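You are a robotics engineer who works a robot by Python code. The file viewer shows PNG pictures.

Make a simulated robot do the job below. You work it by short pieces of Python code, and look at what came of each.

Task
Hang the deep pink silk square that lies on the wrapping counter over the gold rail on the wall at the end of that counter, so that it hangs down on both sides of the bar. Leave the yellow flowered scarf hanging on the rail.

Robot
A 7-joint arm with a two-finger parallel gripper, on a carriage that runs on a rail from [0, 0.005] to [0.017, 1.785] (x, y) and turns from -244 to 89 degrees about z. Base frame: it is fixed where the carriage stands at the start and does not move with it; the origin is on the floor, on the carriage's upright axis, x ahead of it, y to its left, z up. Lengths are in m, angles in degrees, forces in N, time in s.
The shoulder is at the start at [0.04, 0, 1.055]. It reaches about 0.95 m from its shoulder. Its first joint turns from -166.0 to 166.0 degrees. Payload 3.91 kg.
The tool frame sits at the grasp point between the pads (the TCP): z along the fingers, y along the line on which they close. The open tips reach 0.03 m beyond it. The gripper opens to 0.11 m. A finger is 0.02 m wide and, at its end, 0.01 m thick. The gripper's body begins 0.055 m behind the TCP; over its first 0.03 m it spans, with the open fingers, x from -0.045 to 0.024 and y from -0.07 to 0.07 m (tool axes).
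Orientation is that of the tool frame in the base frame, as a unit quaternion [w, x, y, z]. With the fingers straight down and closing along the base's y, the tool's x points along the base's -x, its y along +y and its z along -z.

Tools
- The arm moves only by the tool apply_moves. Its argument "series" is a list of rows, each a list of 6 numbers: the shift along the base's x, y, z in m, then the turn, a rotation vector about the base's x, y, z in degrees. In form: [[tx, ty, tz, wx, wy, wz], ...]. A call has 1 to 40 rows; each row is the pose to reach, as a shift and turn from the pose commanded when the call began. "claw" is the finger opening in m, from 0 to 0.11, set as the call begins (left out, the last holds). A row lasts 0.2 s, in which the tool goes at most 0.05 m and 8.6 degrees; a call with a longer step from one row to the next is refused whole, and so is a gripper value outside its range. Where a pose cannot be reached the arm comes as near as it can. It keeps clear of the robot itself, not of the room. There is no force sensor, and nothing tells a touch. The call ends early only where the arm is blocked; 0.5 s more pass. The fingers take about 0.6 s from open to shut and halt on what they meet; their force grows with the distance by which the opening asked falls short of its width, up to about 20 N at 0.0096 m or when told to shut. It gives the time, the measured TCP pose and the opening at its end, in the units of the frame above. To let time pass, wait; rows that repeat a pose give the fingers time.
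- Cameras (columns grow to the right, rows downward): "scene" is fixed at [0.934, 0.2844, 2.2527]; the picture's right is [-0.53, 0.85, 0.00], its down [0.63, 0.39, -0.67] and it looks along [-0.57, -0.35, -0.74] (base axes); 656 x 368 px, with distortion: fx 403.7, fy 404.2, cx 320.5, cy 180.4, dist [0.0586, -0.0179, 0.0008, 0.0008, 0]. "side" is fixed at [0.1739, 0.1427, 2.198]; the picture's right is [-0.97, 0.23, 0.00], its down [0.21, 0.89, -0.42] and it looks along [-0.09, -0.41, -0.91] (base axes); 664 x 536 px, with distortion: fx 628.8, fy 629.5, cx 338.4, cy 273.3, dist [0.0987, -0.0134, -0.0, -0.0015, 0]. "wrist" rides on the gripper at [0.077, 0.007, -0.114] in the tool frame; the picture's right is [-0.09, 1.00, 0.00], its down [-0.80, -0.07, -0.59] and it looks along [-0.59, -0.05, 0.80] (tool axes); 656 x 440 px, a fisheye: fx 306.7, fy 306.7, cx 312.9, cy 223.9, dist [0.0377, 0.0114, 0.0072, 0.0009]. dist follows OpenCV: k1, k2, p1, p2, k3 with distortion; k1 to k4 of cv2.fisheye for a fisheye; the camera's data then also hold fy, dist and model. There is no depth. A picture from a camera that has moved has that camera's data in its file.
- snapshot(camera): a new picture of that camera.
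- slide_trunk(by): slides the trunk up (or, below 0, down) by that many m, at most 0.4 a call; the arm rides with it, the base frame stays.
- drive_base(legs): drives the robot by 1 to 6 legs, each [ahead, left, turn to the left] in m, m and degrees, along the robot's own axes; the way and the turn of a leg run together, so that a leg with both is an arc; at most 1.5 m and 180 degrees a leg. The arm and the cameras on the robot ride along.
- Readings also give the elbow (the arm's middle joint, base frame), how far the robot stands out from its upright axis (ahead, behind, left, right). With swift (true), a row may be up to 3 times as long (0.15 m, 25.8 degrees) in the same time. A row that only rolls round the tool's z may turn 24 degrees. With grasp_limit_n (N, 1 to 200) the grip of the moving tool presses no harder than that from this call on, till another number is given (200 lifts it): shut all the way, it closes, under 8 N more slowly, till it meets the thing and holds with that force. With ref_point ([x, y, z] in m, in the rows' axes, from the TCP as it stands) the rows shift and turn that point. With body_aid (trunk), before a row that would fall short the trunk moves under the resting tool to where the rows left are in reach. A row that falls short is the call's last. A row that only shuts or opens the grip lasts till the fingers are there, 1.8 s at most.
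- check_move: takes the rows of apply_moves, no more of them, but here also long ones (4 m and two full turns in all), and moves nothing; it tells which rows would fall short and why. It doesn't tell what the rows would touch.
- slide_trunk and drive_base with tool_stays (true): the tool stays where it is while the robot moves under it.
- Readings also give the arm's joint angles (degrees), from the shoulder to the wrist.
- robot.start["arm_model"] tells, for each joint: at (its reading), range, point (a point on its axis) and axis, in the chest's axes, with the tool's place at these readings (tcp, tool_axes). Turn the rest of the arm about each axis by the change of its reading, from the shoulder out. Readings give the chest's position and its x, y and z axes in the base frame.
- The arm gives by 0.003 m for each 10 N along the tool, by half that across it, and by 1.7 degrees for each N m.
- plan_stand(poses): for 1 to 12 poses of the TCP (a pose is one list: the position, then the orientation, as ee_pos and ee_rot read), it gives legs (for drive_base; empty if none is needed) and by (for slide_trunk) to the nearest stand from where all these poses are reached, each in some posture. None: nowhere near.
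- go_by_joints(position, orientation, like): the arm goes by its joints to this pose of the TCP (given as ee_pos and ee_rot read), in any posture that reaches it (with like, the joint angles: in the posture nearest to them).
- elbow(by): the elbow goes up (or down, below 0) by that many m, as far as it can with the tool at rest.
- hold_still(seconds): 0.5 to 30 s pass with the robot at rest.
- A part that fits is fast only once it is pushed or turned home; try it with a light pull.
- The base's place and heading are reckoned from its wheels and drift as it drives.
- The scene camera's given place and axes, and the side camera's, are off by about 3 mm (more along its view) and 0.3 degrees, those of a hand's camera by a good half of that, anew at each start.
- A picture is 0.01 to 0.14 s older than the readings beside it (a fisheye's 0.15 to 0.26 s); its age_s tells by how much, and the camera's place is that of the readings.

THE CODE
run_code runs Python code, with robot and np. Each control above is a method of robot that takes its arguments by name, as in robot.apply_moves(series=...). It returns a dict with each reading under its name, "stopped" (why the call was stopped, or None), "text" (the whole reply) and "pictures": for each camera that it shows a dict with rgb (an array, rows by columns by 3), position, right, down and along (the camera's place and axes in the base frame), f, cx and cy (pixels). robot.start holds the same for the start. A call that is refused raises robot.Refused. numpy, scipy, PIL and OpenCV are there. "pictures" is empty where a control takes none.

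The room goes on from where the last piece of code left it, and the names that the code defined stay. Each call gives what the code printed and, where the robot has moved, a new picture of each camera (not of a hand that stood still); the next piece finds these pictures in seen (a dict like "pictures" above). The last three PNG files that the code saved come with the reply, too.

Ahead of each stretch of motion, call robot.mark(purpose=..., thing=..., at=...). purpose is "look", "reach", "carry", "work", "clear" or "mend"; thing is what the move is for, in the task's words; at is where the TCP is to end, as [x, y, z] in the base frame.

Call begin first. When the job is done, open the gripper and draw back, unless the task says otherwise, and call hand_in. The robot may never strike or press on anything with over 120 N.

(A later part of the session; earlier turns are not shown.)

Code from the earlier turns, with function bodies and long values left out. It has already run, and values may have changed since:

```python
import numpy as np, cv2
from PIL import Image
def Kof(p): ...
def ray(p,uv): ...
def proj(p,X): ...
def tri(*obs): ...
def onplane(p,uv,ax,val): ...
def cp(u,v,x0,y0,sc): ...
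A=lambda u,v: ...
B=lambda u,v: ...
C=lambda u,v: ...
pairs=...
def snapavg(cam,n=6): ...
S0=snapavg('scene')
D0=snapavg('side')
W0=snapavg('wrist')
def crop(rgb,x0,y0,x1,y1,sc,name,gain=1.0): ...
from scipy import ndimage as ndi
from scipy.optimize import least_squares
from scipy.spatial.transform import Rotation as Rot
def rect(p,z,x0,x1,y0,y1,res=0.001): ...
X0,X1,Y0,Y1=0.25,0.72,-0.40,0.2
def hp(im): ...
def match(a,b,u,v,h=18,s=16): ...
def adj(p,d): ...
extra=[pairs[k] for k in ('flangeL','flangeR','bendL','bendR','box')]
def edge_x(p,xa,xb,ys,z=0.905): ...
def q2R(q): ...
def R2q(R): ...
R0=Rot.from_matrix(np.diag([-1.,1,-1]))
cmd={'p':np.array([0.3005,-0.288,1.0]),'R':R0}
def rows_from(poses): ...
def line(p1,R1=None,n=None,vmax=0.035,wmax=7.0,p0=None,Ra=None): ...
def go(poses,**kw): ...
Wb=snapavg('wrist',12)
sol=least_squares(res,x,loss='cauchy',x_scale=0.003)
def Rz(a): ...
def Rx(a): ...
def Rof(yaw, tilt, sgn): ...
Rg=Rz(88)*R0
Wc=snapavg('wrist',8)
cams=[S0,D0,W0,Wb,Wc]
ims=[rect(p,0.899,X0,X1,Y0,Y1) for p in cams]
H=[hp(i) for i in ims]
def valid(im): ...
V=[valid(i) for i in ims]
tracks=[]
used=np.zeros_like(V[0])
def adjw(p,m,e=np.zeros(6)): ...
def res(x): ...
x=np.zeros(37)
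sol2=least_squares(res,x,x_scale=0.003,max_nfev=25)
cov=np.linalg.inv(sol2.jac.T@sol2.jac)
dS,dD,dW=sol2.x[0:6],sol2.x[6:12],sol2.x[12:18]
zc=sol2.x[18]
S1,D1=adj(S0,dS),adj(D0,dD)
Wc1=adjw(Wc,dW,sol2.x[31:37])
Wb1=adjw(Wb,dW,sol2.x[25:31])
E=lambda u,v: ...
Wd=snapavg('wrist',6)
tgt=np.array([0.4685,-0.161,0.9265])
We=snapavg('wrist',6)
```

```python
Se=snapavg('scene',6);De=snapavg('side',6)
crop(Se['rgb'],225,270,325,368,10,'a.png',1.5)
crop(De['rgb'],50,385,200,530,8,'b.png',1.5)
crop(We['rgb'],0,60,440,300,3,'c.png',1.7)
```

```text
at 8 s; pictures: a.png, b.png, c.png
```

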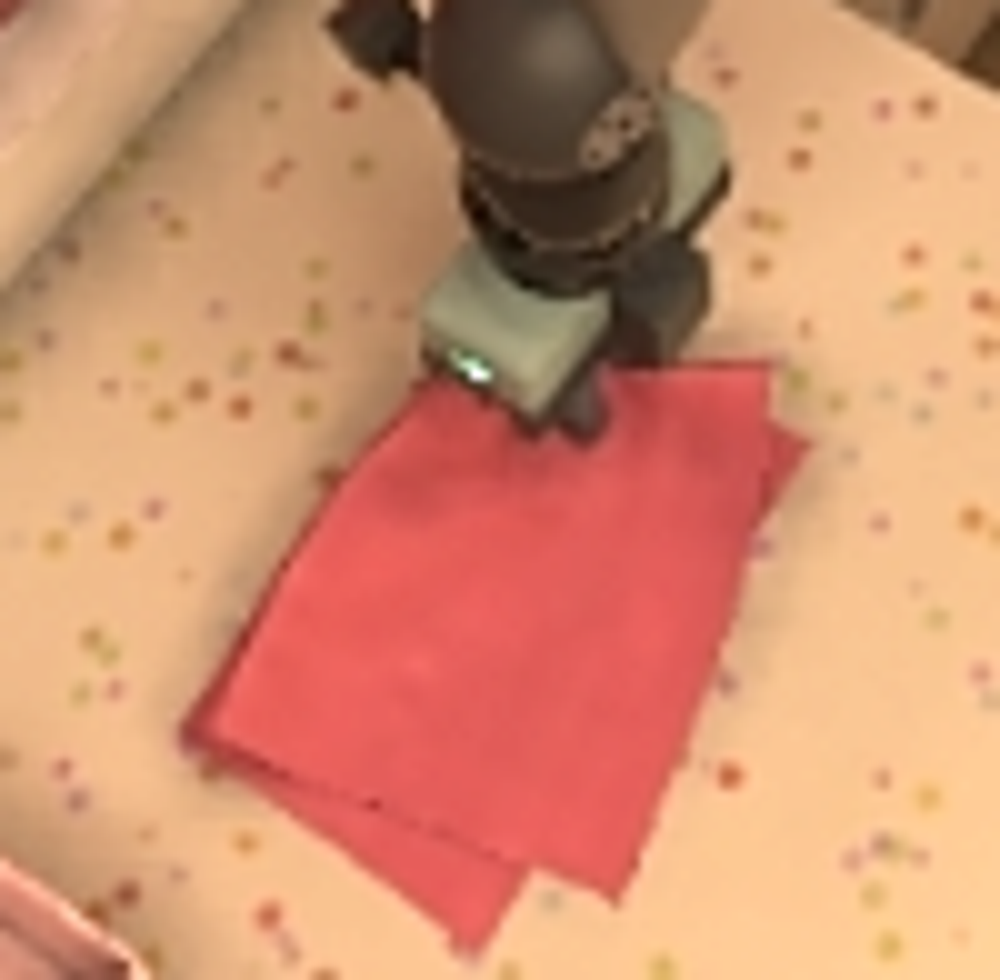

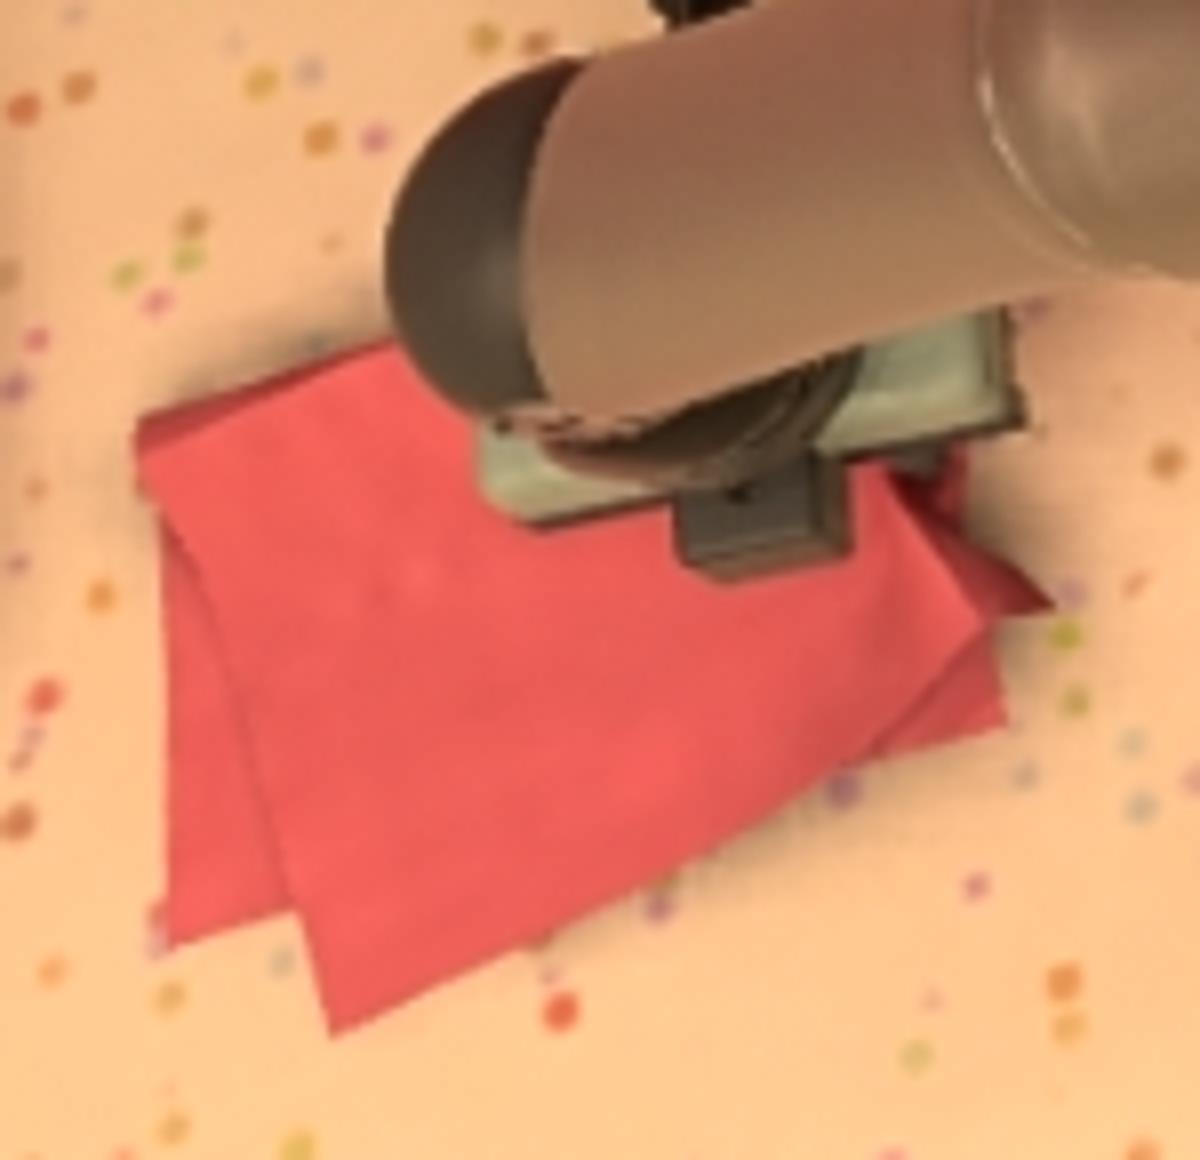

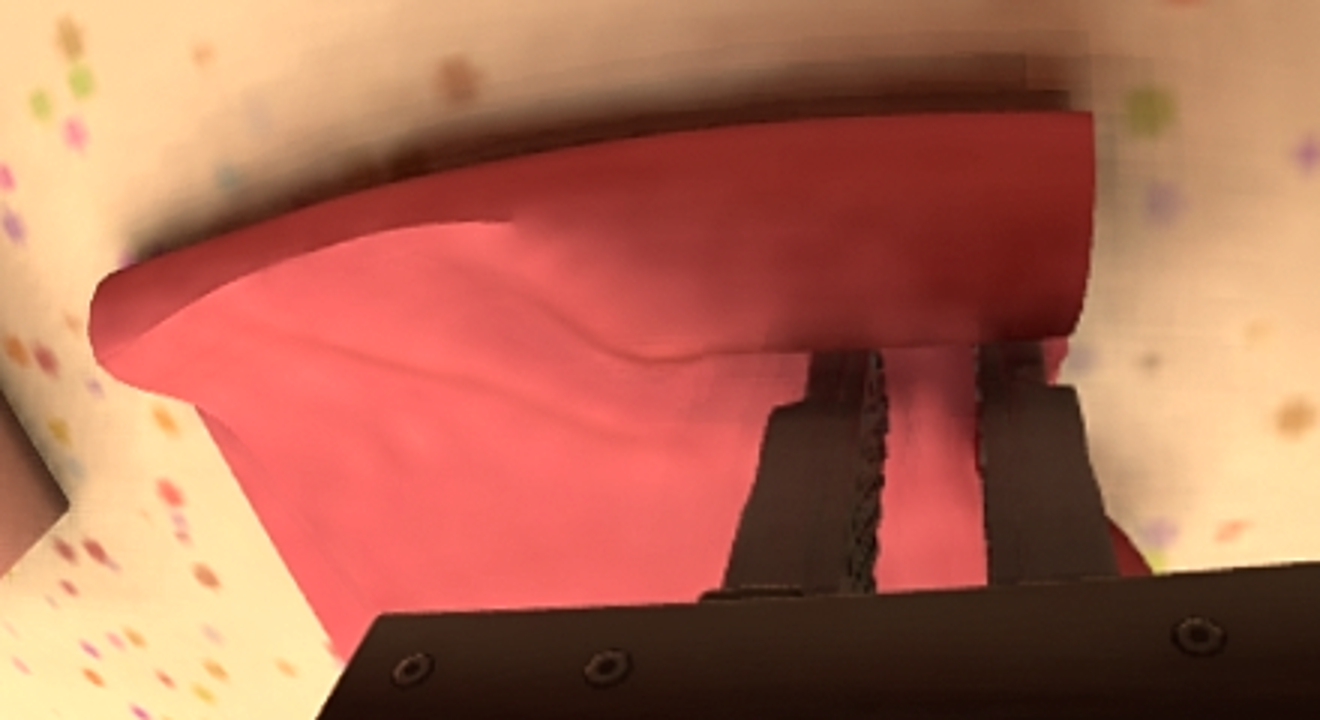

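```python
tgt=np.array([0.4685,-0.161,0.928])
robot.mark(purpose='mend',thing='deep pink silk square',at=list(tgt))
r=go([(tgt,Rg)]*2,claw=0.044)
Sf=snapavg('scene',6);Df=snapavg('side',6);Wf=snapavg('wrist',4)
crop(Sf['rgb'],225,270,325,368,10,'a.png',1.5)
crop(Df['rgb'],50,385,200,530,8,'b.png',1.5)
crop(Wf['rgb'],0,20,440,300,3,'c.png',1.7)
```

```text
t: 8.5
ee_pos: [0.4697, -0.1617, 0.9319]
ee_rot: [0.002, -0.696, 0.718, -0.002]
finger_gap: 0.0434
joint angles: [28.6, 25.0, 9.5, 114.4, -6.2, 40.8, -103.5]
elbow: [0.2141, -0.0861, 1.3815]
joints allow a turn about the tool's z of: [330.0, -120.0]
trunk travel left (down, up): [-0.5, 0.09]
robot x, y, heading: [-0.0035, 0.0002, -0.1]
stands out: [0.525, 0.209, 1.995, 0.265]
chest position: [0.001, 0.0012, 1.0546]
chest axes: [[1.0, 0.0001, 0.0003], [-0.0001, 1.0, -0.0001], [-0.0003, 0.0001, 1.0]]
stopped None err mm [ 1.2 -0.7  3.9]
at 9 s; pictures: scene, wrist, side, a.png, b.png, c.png
```

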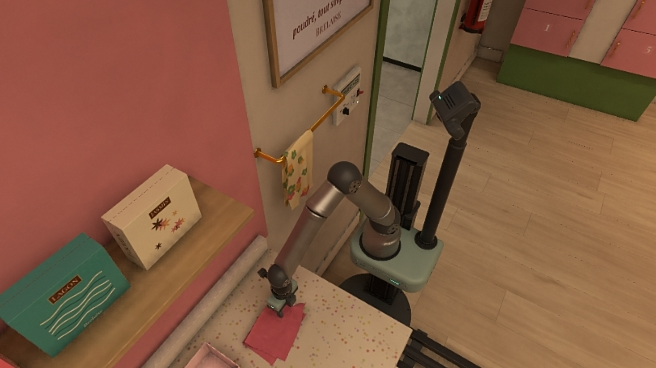

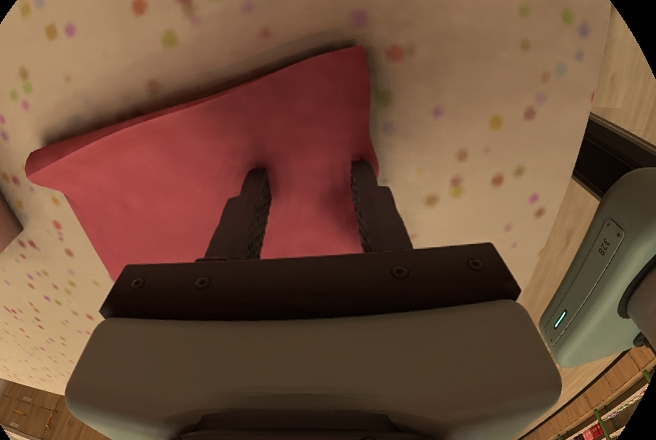

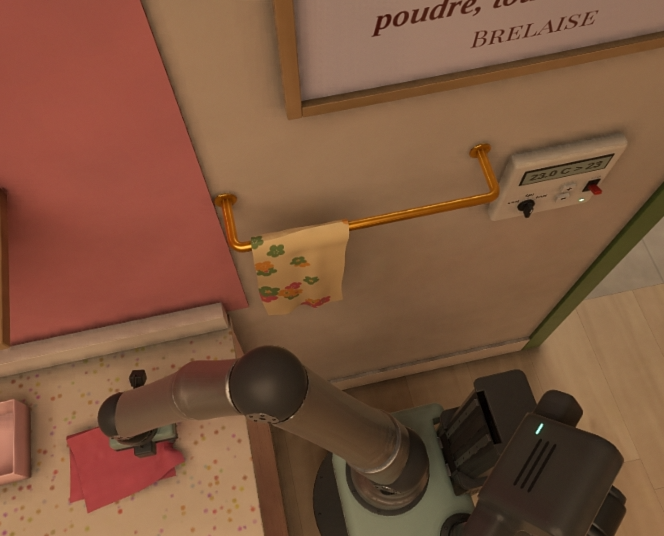

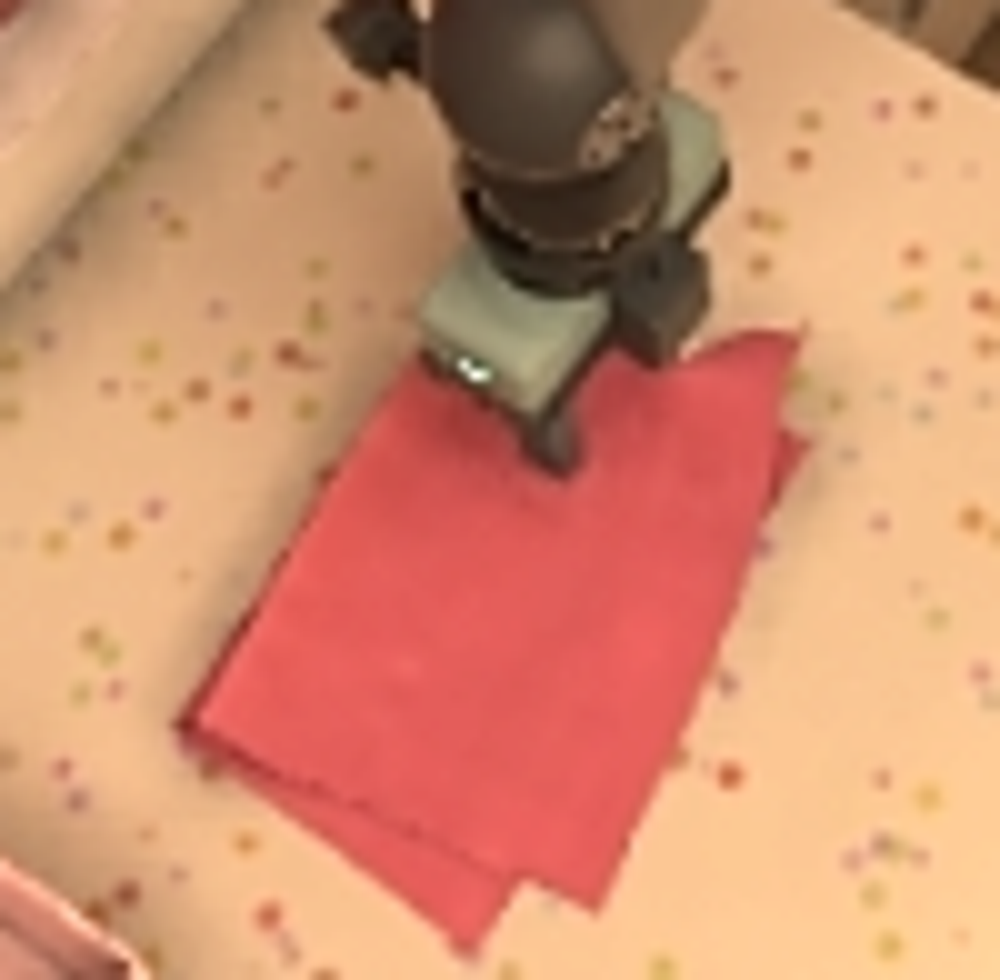

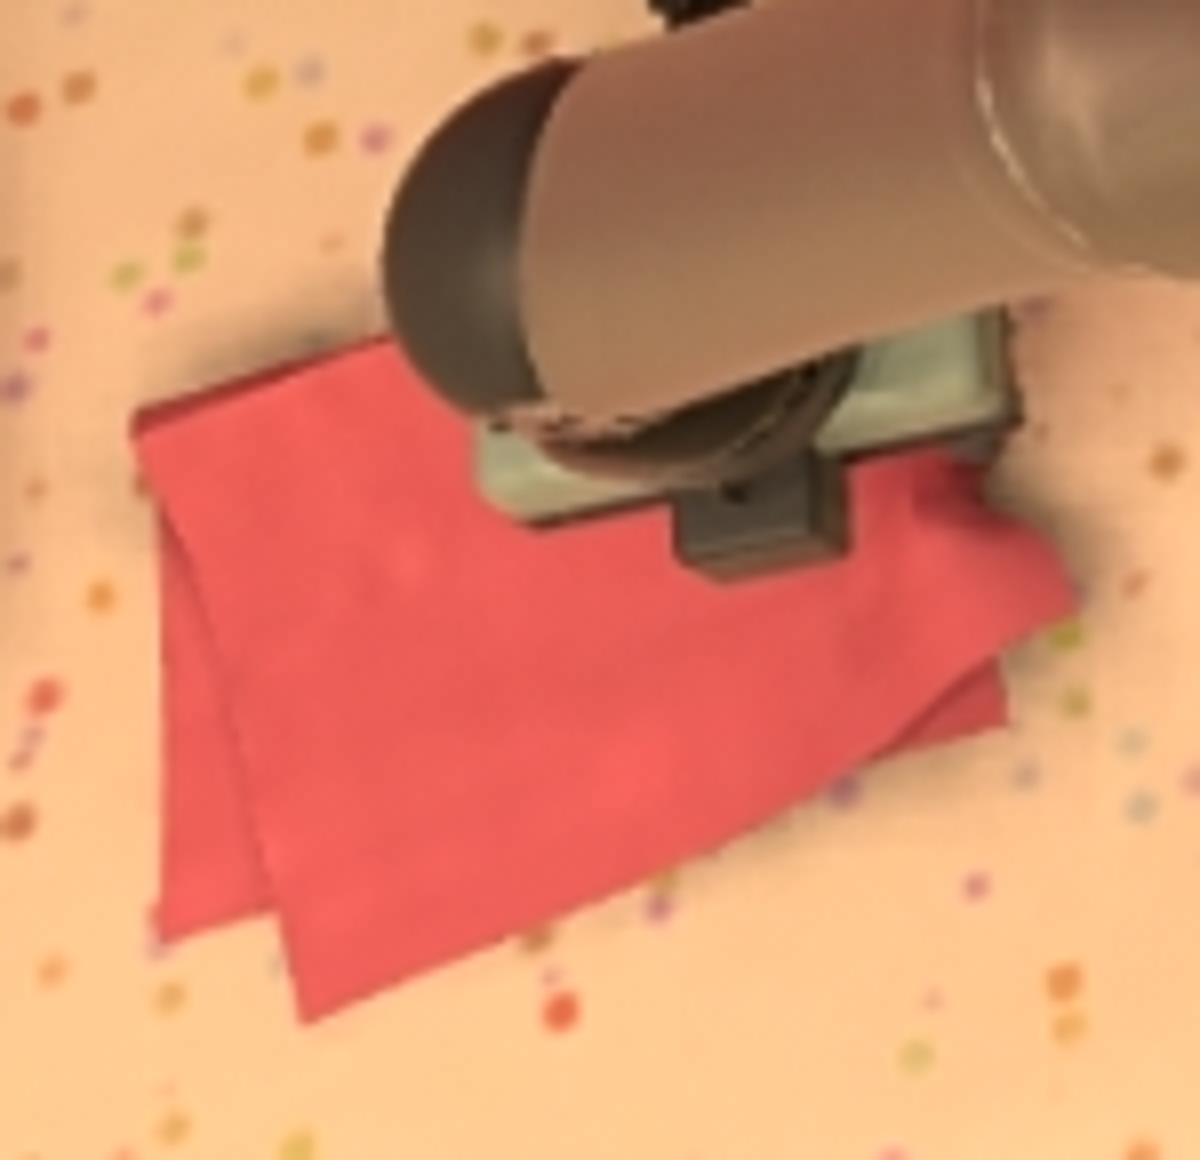

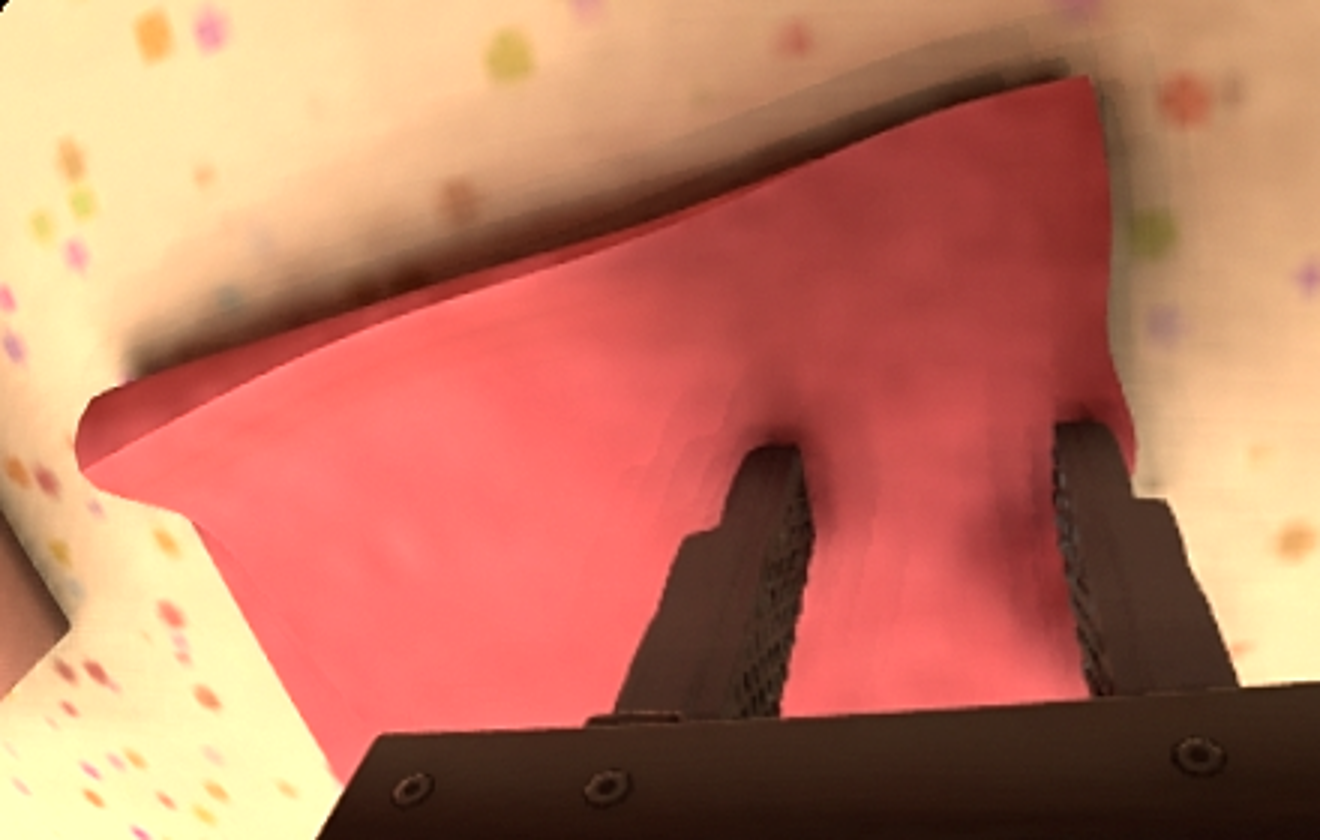

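```python
Fa=lambda u,v:cp(u,v,225,270,10);Fb=lambda u,v:cp(u,v,50,385,8)
for k,a,b in (('top far',Fa(598,914),Fb(303,1026)),('top near',Fa(806,330),Fb(1083,606)),('low far',Fa(470,962),Fb(160,946)),('low near',Fa(812,440),Fb(1008,724)),('fold far',Fa(178,725),Fb(133,420))):
    print(k,*tri((S1,a),(D1,b)))
for uv in (Fb(500,940),Fb(650,878),Fb(800,800),Fb(260,860),Fb(215,640)): print(onplane(D1,uv,2,0.902))
im=[rect(adj(p,d),0.902,0.38,0.68,-0.27,-0.02,0.0005) for p,d in ((Sf,dS),(Df,dD))]
Image.fromarray(np.clip(np.hstack(im)*1.4,0,255).astype(np.uint8)).save('a.png')
```

```text
top far [ 0.6099 -0.061   0.8987] [0.0001, 0.0001]
top near [ 0.419  -0.1058  0.9196] [0.0002, 0.0002]
low far [ 0.6422 -0.088   0.8955] [0.0004, 0.0004]
low near [ 0.4438 -0.0874  0.8996] [0.0004, 0.0004]
fold far [ 0.6369 -0.2082  0.9135] [0.0004, 0.0004]
[ 0.5638 -0.0678  0.902 ]
[ 0.5288 -0.0728  0.902 ]
[ 0.4931 -0.0815  0.902 ]
[ 0.6166 -0.0999  0.902 ]
[ 0.6245 -0.1533  0.902 ]
at 9 s; pictures: a.png
```

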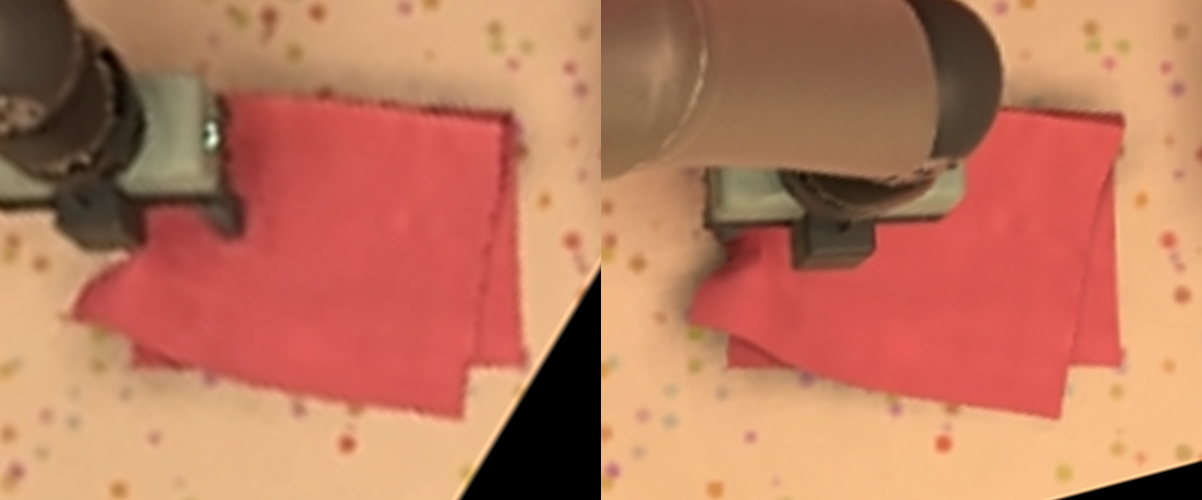

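```python
Rg2=Rz(9)*R0
p0=cmd['p'].copy();p1=np.array([0.516,-0.106,0.957])
poses=[(p0+[0,0,0.014],Rg)]
n=11
for i in range(1,n+1):
    t=i/n;s=0.65*t+0.35*(3*t*t-2*t**3)
    p=p0+(p1-p0)*s;p[2]=0.957+0.014*np.sin(np.pi*t)
    poses.append((p,Rz(88-79*s)*R0))
robot.mark(purpose='reach',thing='deep pink silk square, free end of its top layer',at=[0.516,-0.106,0.93])
r=go(poses)
Sg=snapavg('scene',6);Dg=snapavg('side',6);Wg=snapavg('wrist',6)
im=[rect(p,0.902,0.38,0.68,-0.27,-0.02,0.000667) for p in (adj(Sg,dS),adj(Dg,dD),adjw(Wg,dW))]
Image.fromarray(np.clip(np.hstack(im)*1.4,0,255).astype(np.uint8)).save('a.png')
crop(Wg['rgb'],60,0,500,280,3,'c.png',1.6)
```

```text
t: 11.5
ee_pos: [0.5169, -0.1067, 0.9578]
ee_rot: [-0.002, -0.078, 0.997, 0.0]
finger_gap: 0.0438
joint angles: [8.4, 26.1, -5.2, 106.9, 2.9, 47.4, -24.0]
elbow: [0.2381, -0.0328, 1.3808]
joints allow a turn about the tool's z of: [240.0, -200.0]
trunk travel left (down, up): [-0.5, 0.09]
robot x, y, heading: [-0.0035, 0.0002, -0.1]
stands out: [0.573, 0.209, 1.995, 0.209]
chest position: [0.0011, 0.001, 1.0547]
chest axes: [[1.0, 0.0, 0.0002], [0.0, 1.0, 0.0], [-0.0002, 0.0, 1.0]]
stopped None err mm [ 0.9 -0.7  0.8]
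at 11 s; pictures: scene, wrist, side, a.png, c.png
```

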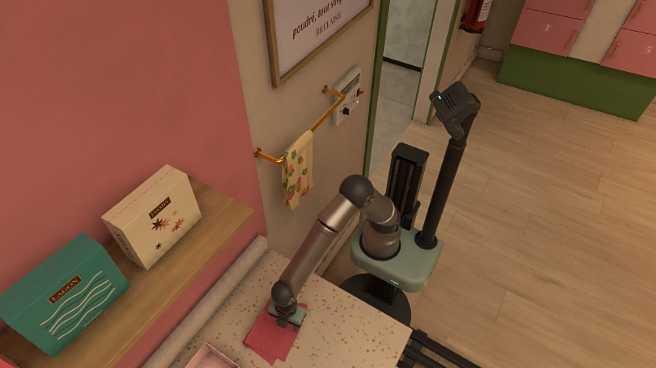

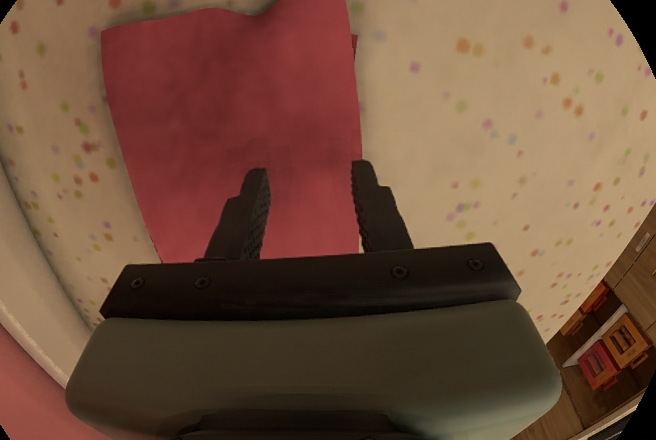

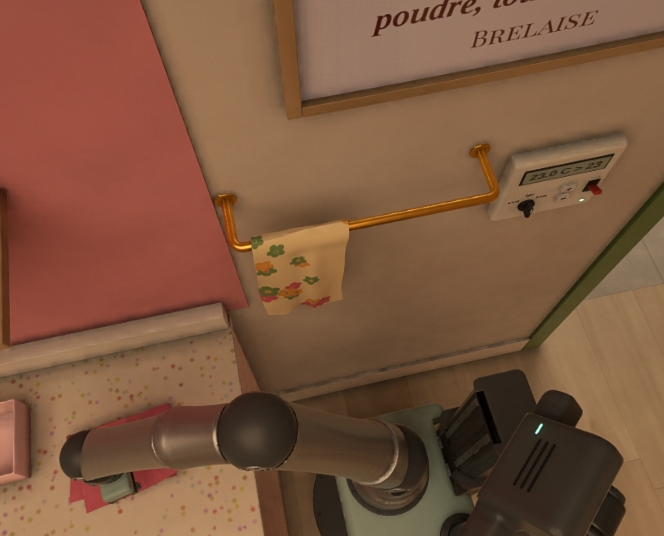

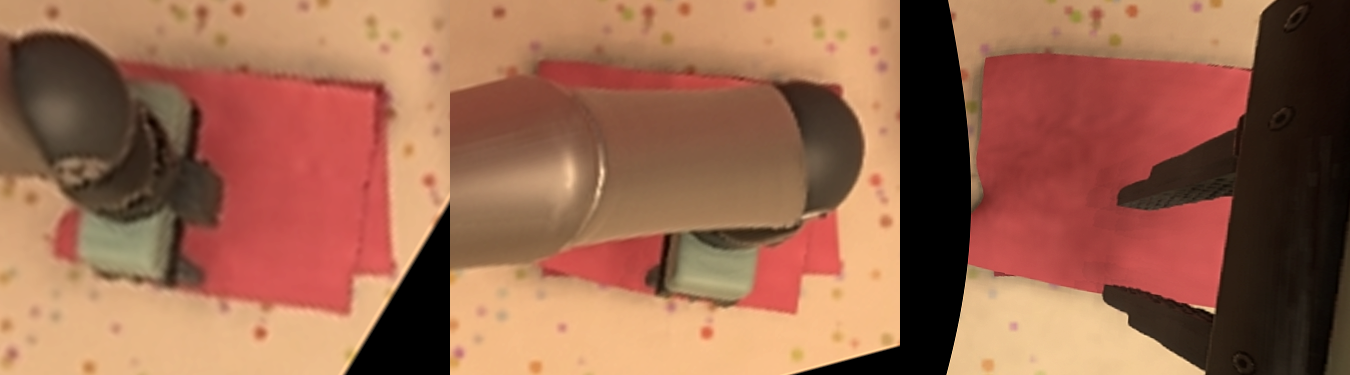

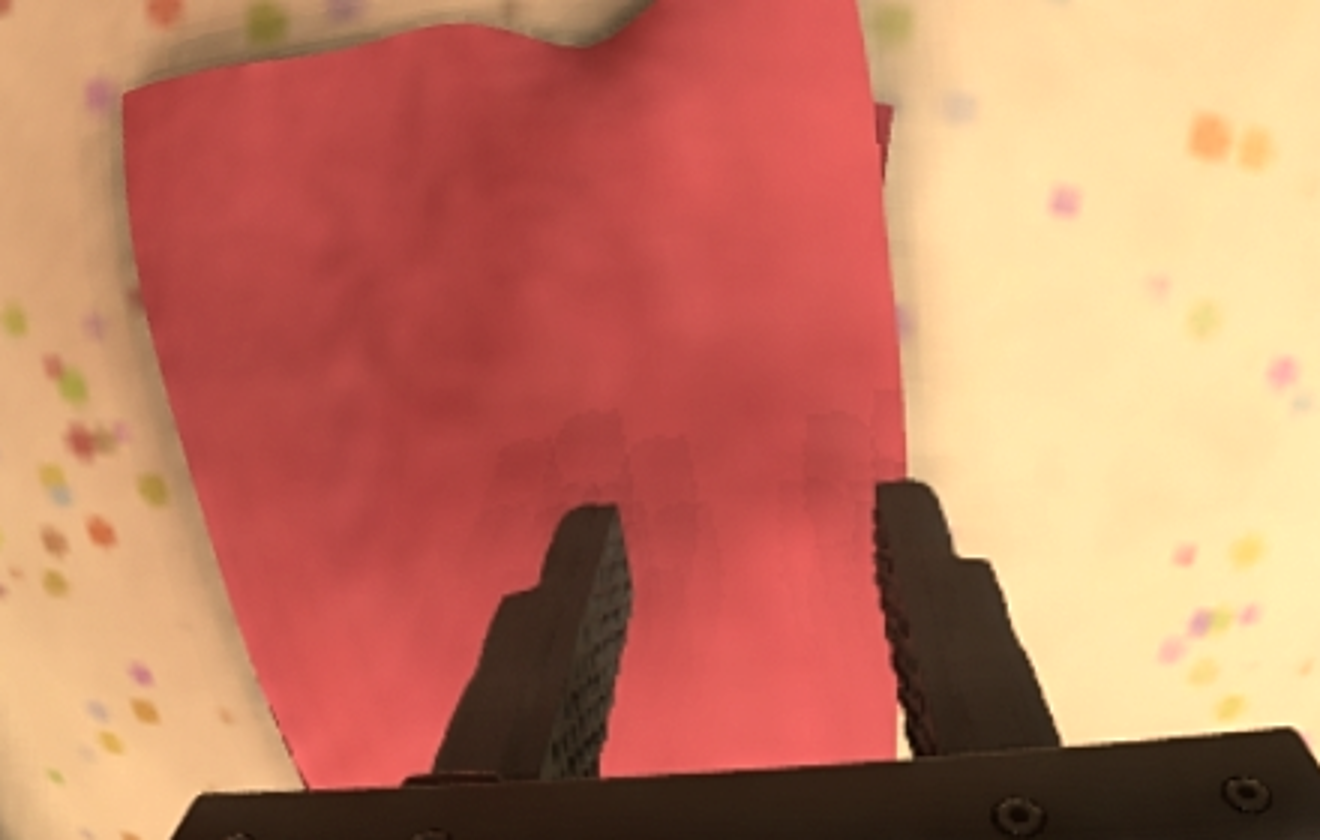

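```python
Wg1=adjw(Wg,dW);G=lambda u,v:cp(u,v,60,0,3)
e=[onplane(Wg1,G(*uv),2,0.903) for uv in ((880,200),(905,440),(897,750))];print(np.array(e))
far=onplane(adj(Dg,dD),(87.3,513),2,0.900);print(far)
tgt=np.array([0.5195,-0.1245,0.9275])
robot.mark(purpose='reach',thing='deep pink silk square, free end of its top layer',at=list(tgt))
p0=cmd['p'].copy()
poses=[(p0+(tgt-p0)*np.array([a,a,b]),Rg2) for a,b in ((0.3,0.1),(0.7,0.3),(0.95,0.58),(1,0.82),(1,0.95),(1,1))]
r=go(poses,claw=0.054)
Wh=snapavg('wrist',4);crop(Wh['rgb'],60,0,500,280,3,'c.png',1.6)
```

```text
[[ 0.4596 -0.0867  0.903 ]
 [ 0.5058 -0.0761  0.903 ]
 [ 0.586  -0.0655  0.903 ]]
[ 0.6096 -0.0604  0.9   ]
t: 12.8
ee_pos: [0.5192, -0.1248, 0.9315]
ee_rot: [-0.001, -0.078, 0.997, 0.001]
finger_gap: 0.0539
joint angles: [10.7, 29.2, -5.0, 106.7, 3.6, 44.4, -26.5]
elbow: [0.252, -0.0435, 1.3686]
joints allow a turn about the tool's z of: [250.0, -200.0]
trunk travel left (down, up): [-0.5, 0.09]
robot x, y, heading: [-0.0035, 0.0001, -0.1]
stands out: [0.575, 0.209, 1.995, 0.209]
chest position: [0.001, 0.0011, 1.0549]
chest axes: [[1.0, 0.0, 0.0003], [0.0, 1.0, -0.0001], [-0.0003, 0.0001, 1.0]]
stopped None err mm [-0.3 -0.3  4. ]
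at 13 s; pictures: scene, wrist, side, c.png
```

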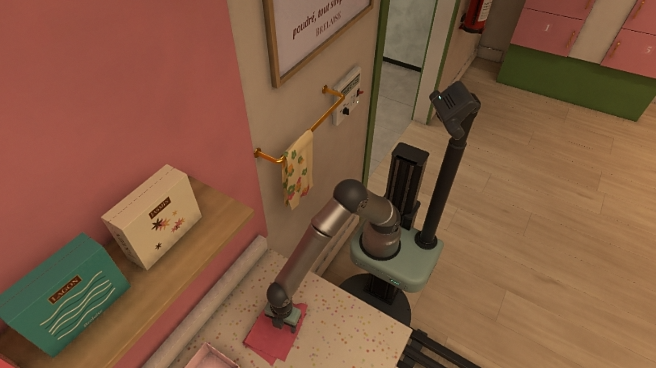

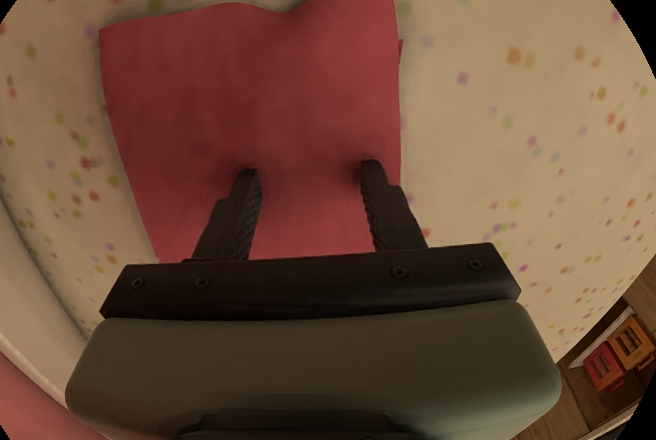

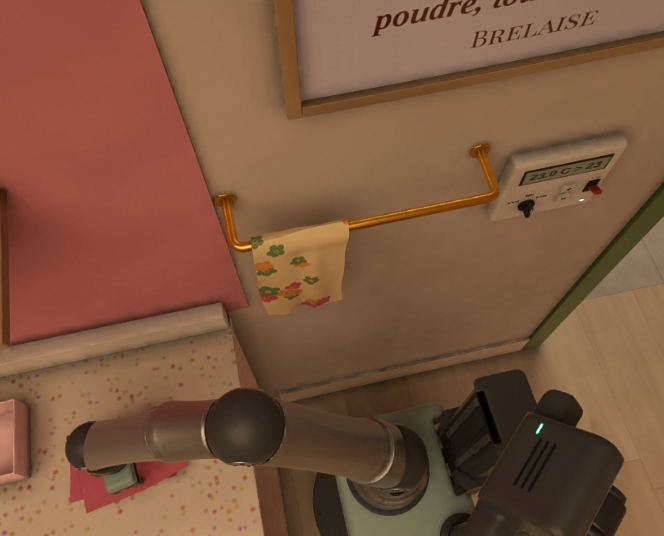

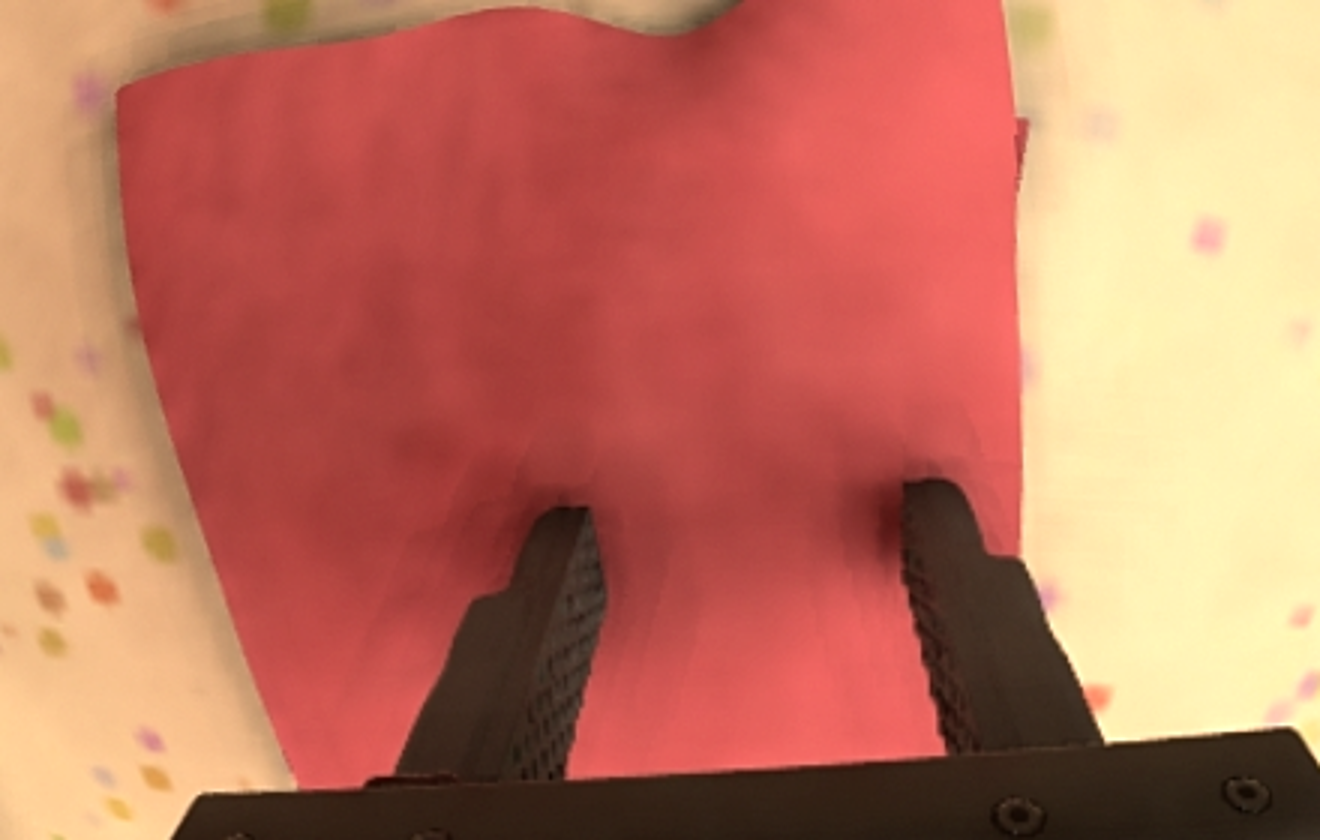

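```python
tgt=cmd['p']+[0,0,0.0005]
r=go([(tgt,Rg2)]*3,claw=0.0)
Si=snapavg('scene',6);Di=snapavg('side',6);Wi=snapavg('wrist',4)
crop(Si['rgb'],225,270,325,368,10,'a.png',1.5)
crop(Di['rgb'],50,385,200,530,8,'b.png',1.5)
crop(Wi['rgb'],60,0,500,280,3,'c.png',1.6)
```

```text
t: 14.8
ee_pos: [0.5191, -0.1243, 0.9315]
ee_rot: [0.002, -0.079, 0.997, 0.0]
finger_gap: 0.0023
joint angles: [10.7, 29.1, -4.9, 107.0, 3.6, 44.0, -26.6]
elbow: [0.254, -0.0419, 1.3672]
joints allow a turn about the tool's z of: [250.0, -200.0]
trunk travel left (down, up): [-0.5, 0.09]
robot x, y, heading: [-0.0035, 0.0001, -0.1]
stands out: [0.574, 0.209, 1.995, 0.209]
chest position: [0.0009, 0.0012, 1.0547]
chest axes: [[1.0, 0.0, 0.0004], [0.0, 1.0, -0.0001], [-0.0004, 0.0001, 1.0]]
stopped None err mm [-0.4  0.2  3.5]
at 15 s; pictures: scene, wrist, side, a.png, b.png, c.png
```

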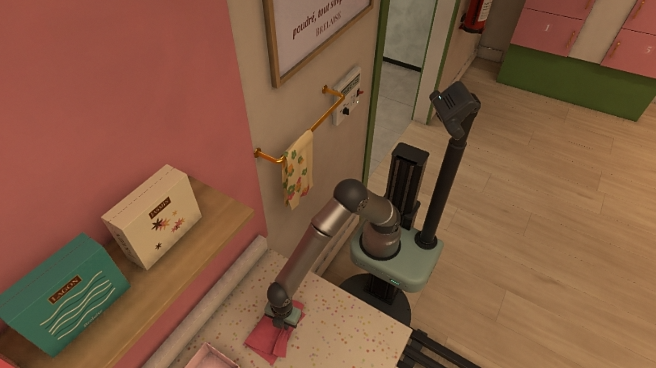

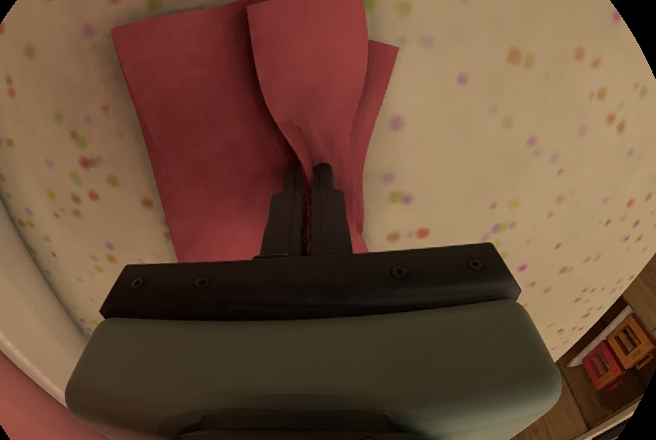

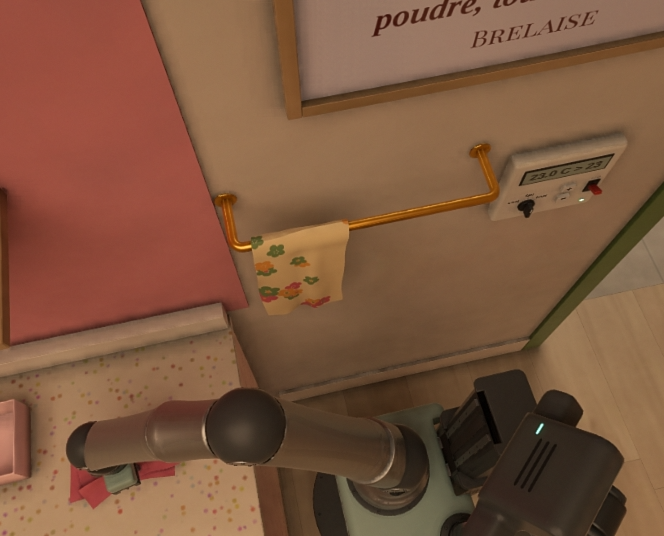

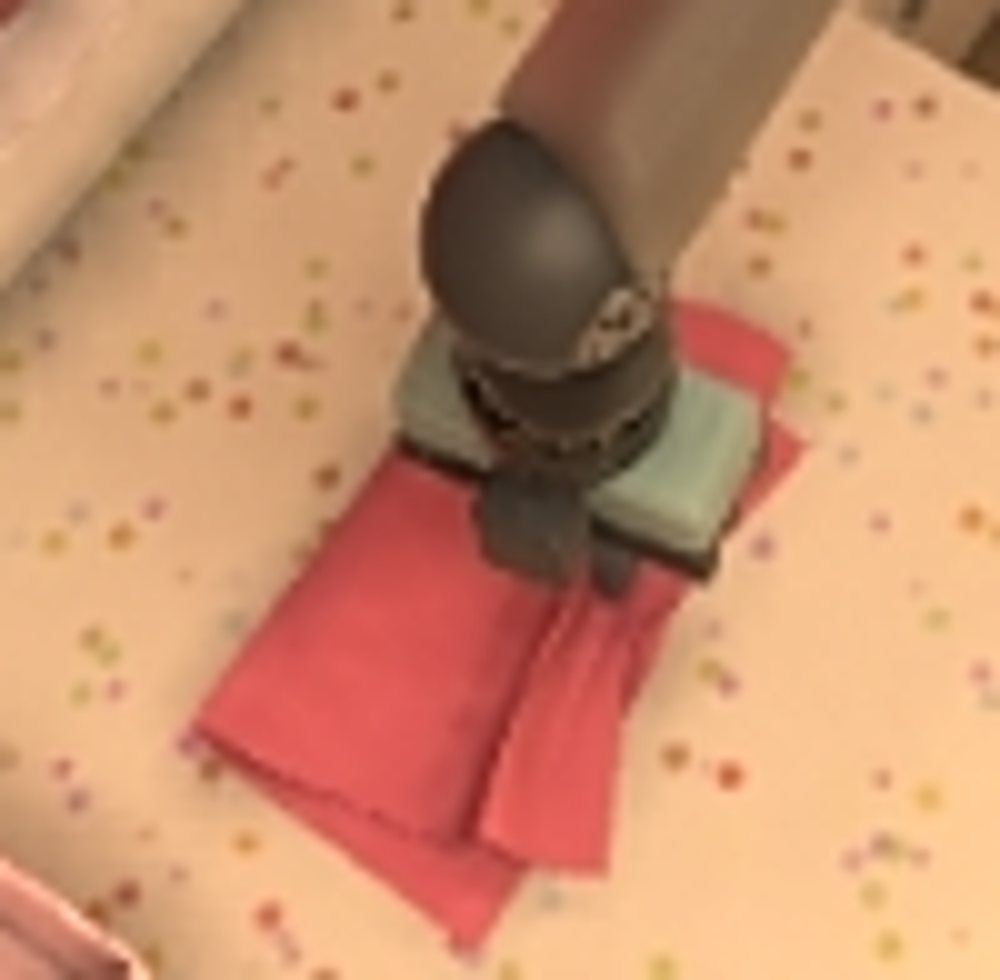

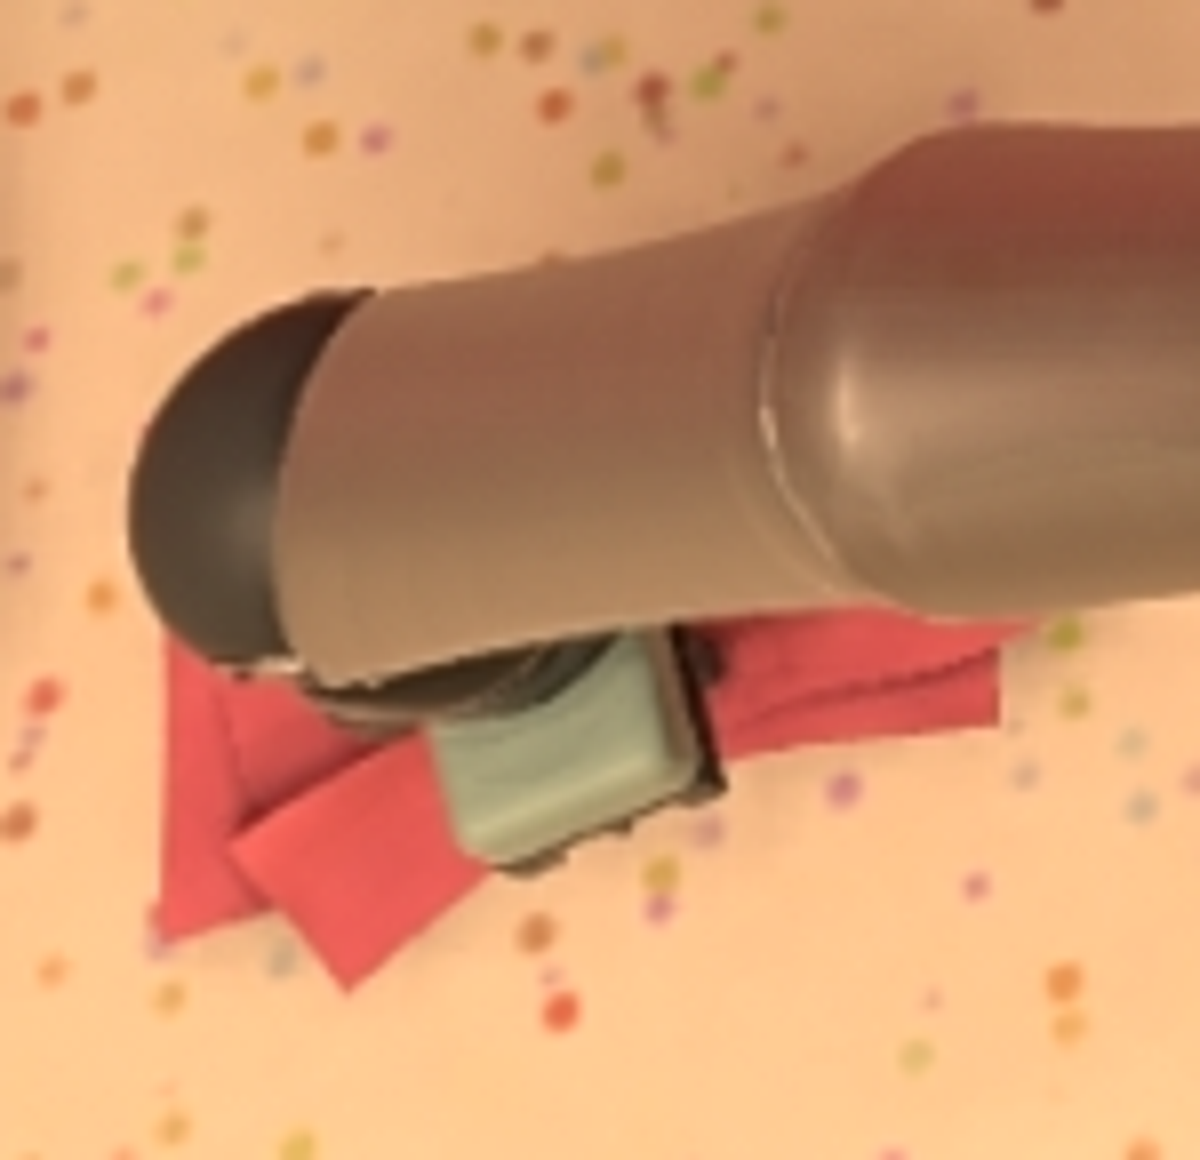

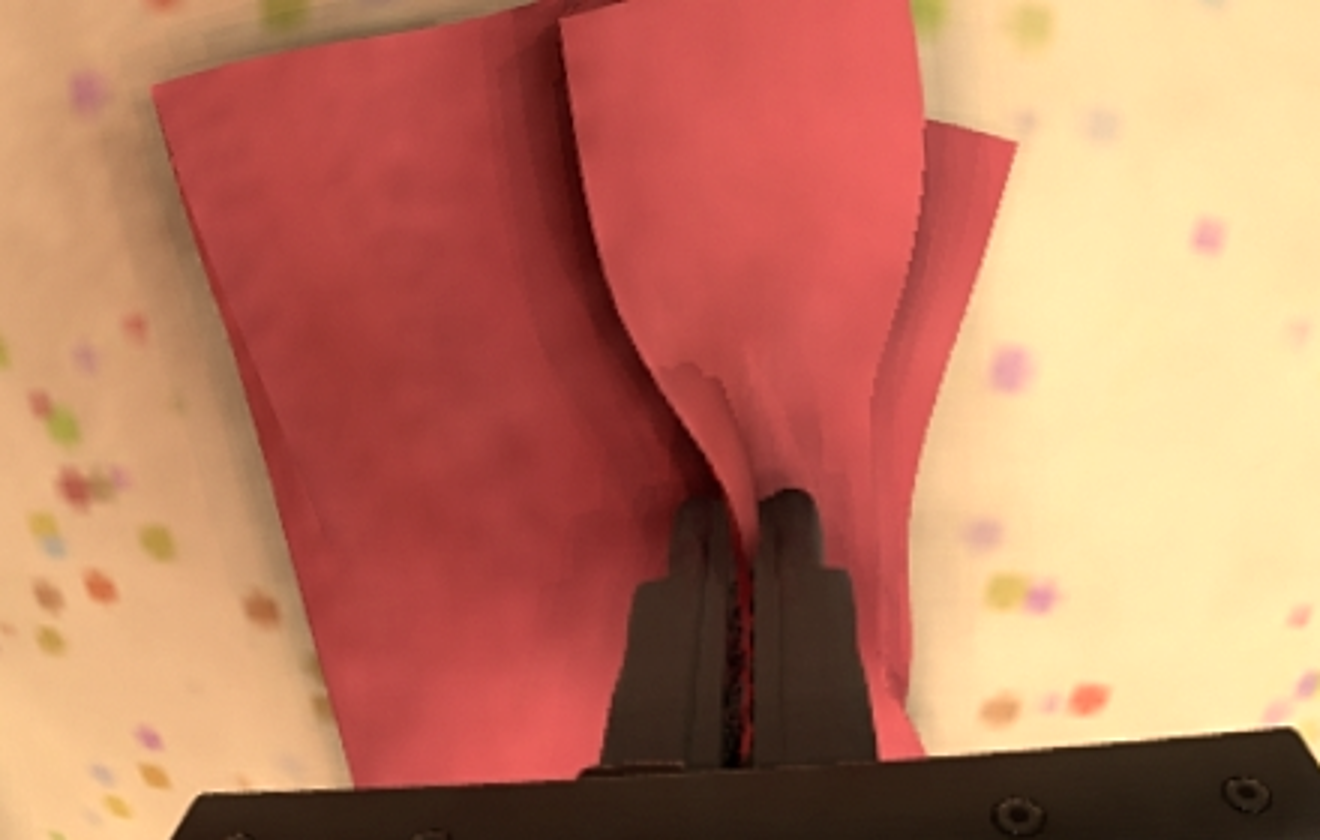

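```python
from scipy.interpolate import CubicSpline, PchipInterpolator
def spline(ways,n,ease=0.6):
    # ways: list of (p,R) after the current command; smooth, roughly even pace
    Ps=np.array([cmd['p']]+[np.array(p,float) for p,R in ways]);Rs=[cmd['R']]+[R for p,R in ways]
    rv=np.array([(R*Rs[0].inv()).as_rotvec() for R in Rs])
    d=np.r_[0,np.cumsum(np.maximum(np.linalg.norm(np.diff(Ps,axis=0),axis=1),0.25*np.linalg.norm(np.diff(rv,axis=0),axis=1)))]
    fp=PchipInterpolator(d,Ps);fr=PchipInterpolator(d,rv)
    t=np.arange(1,n+1)/n;s=((1-ease)*t+ease*(3*t*t-2*t**3))*d[-1]
    return [(fp(a),Rot.from_rotvec(fr(a))*Rs[0]) for a in s]
def Rt(tilt,yaw=0): return Rz(yaw)*Rx(-tilt)*R0
tgt=[0.43,-0.15,1.215]
robot.mark(purpose='carry',thing='deep pink silk square',at=tgt)
poses=spline([([0.515,-0.132,1.04],Rt(0,7)),([0.485,-0.145,1.14],Rt(4,4)),(tgt,Rt(12,0))],14)
r=go(poses)
Sj=snapavg('scene',4);Dj=snapavg('side',4);Wj=snapavg('wrist',4)
crop(Sj['rgb'],200,170,360,340,6,'a.png',1.5)
crop(Dj['rgb'],20,300,260,530,4,'b.png',1.5)
```

```text
t: 18.1
ee_pos: [0.4277, -0.1491, 1.2161]
ee_rot: [-0.001, 0.001, 0.994, -0.105]
finger_gap: 0.0023
joint angles: [7.6, 0.4, -7.8, 98.4, -11.9, 78.2, -13.1]
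elbow: [0.0793, -0.0097, 1.4336]
joints allow a turn about the tool's z of: [180.0, -150.0]
trunk travel left (down, up): [-0.5, 0.09]
robot x, y, heading: [-0.0035, 0.0001, -0.1]
stands out: [0.475, 0.209, 1.995, 0.209]
chest position: [-0.0003, 0.0002, 1.0556]
chest axes: [[1.0, 0.0, -0.0001], [0.0, 1.0, 0.0], [0.0001, 0.0, 1.0]]
stopped None err mm [-2.3  0.9  1.1]
at 19 s; pictures: scene, wrist, side, a.png, b.png
```

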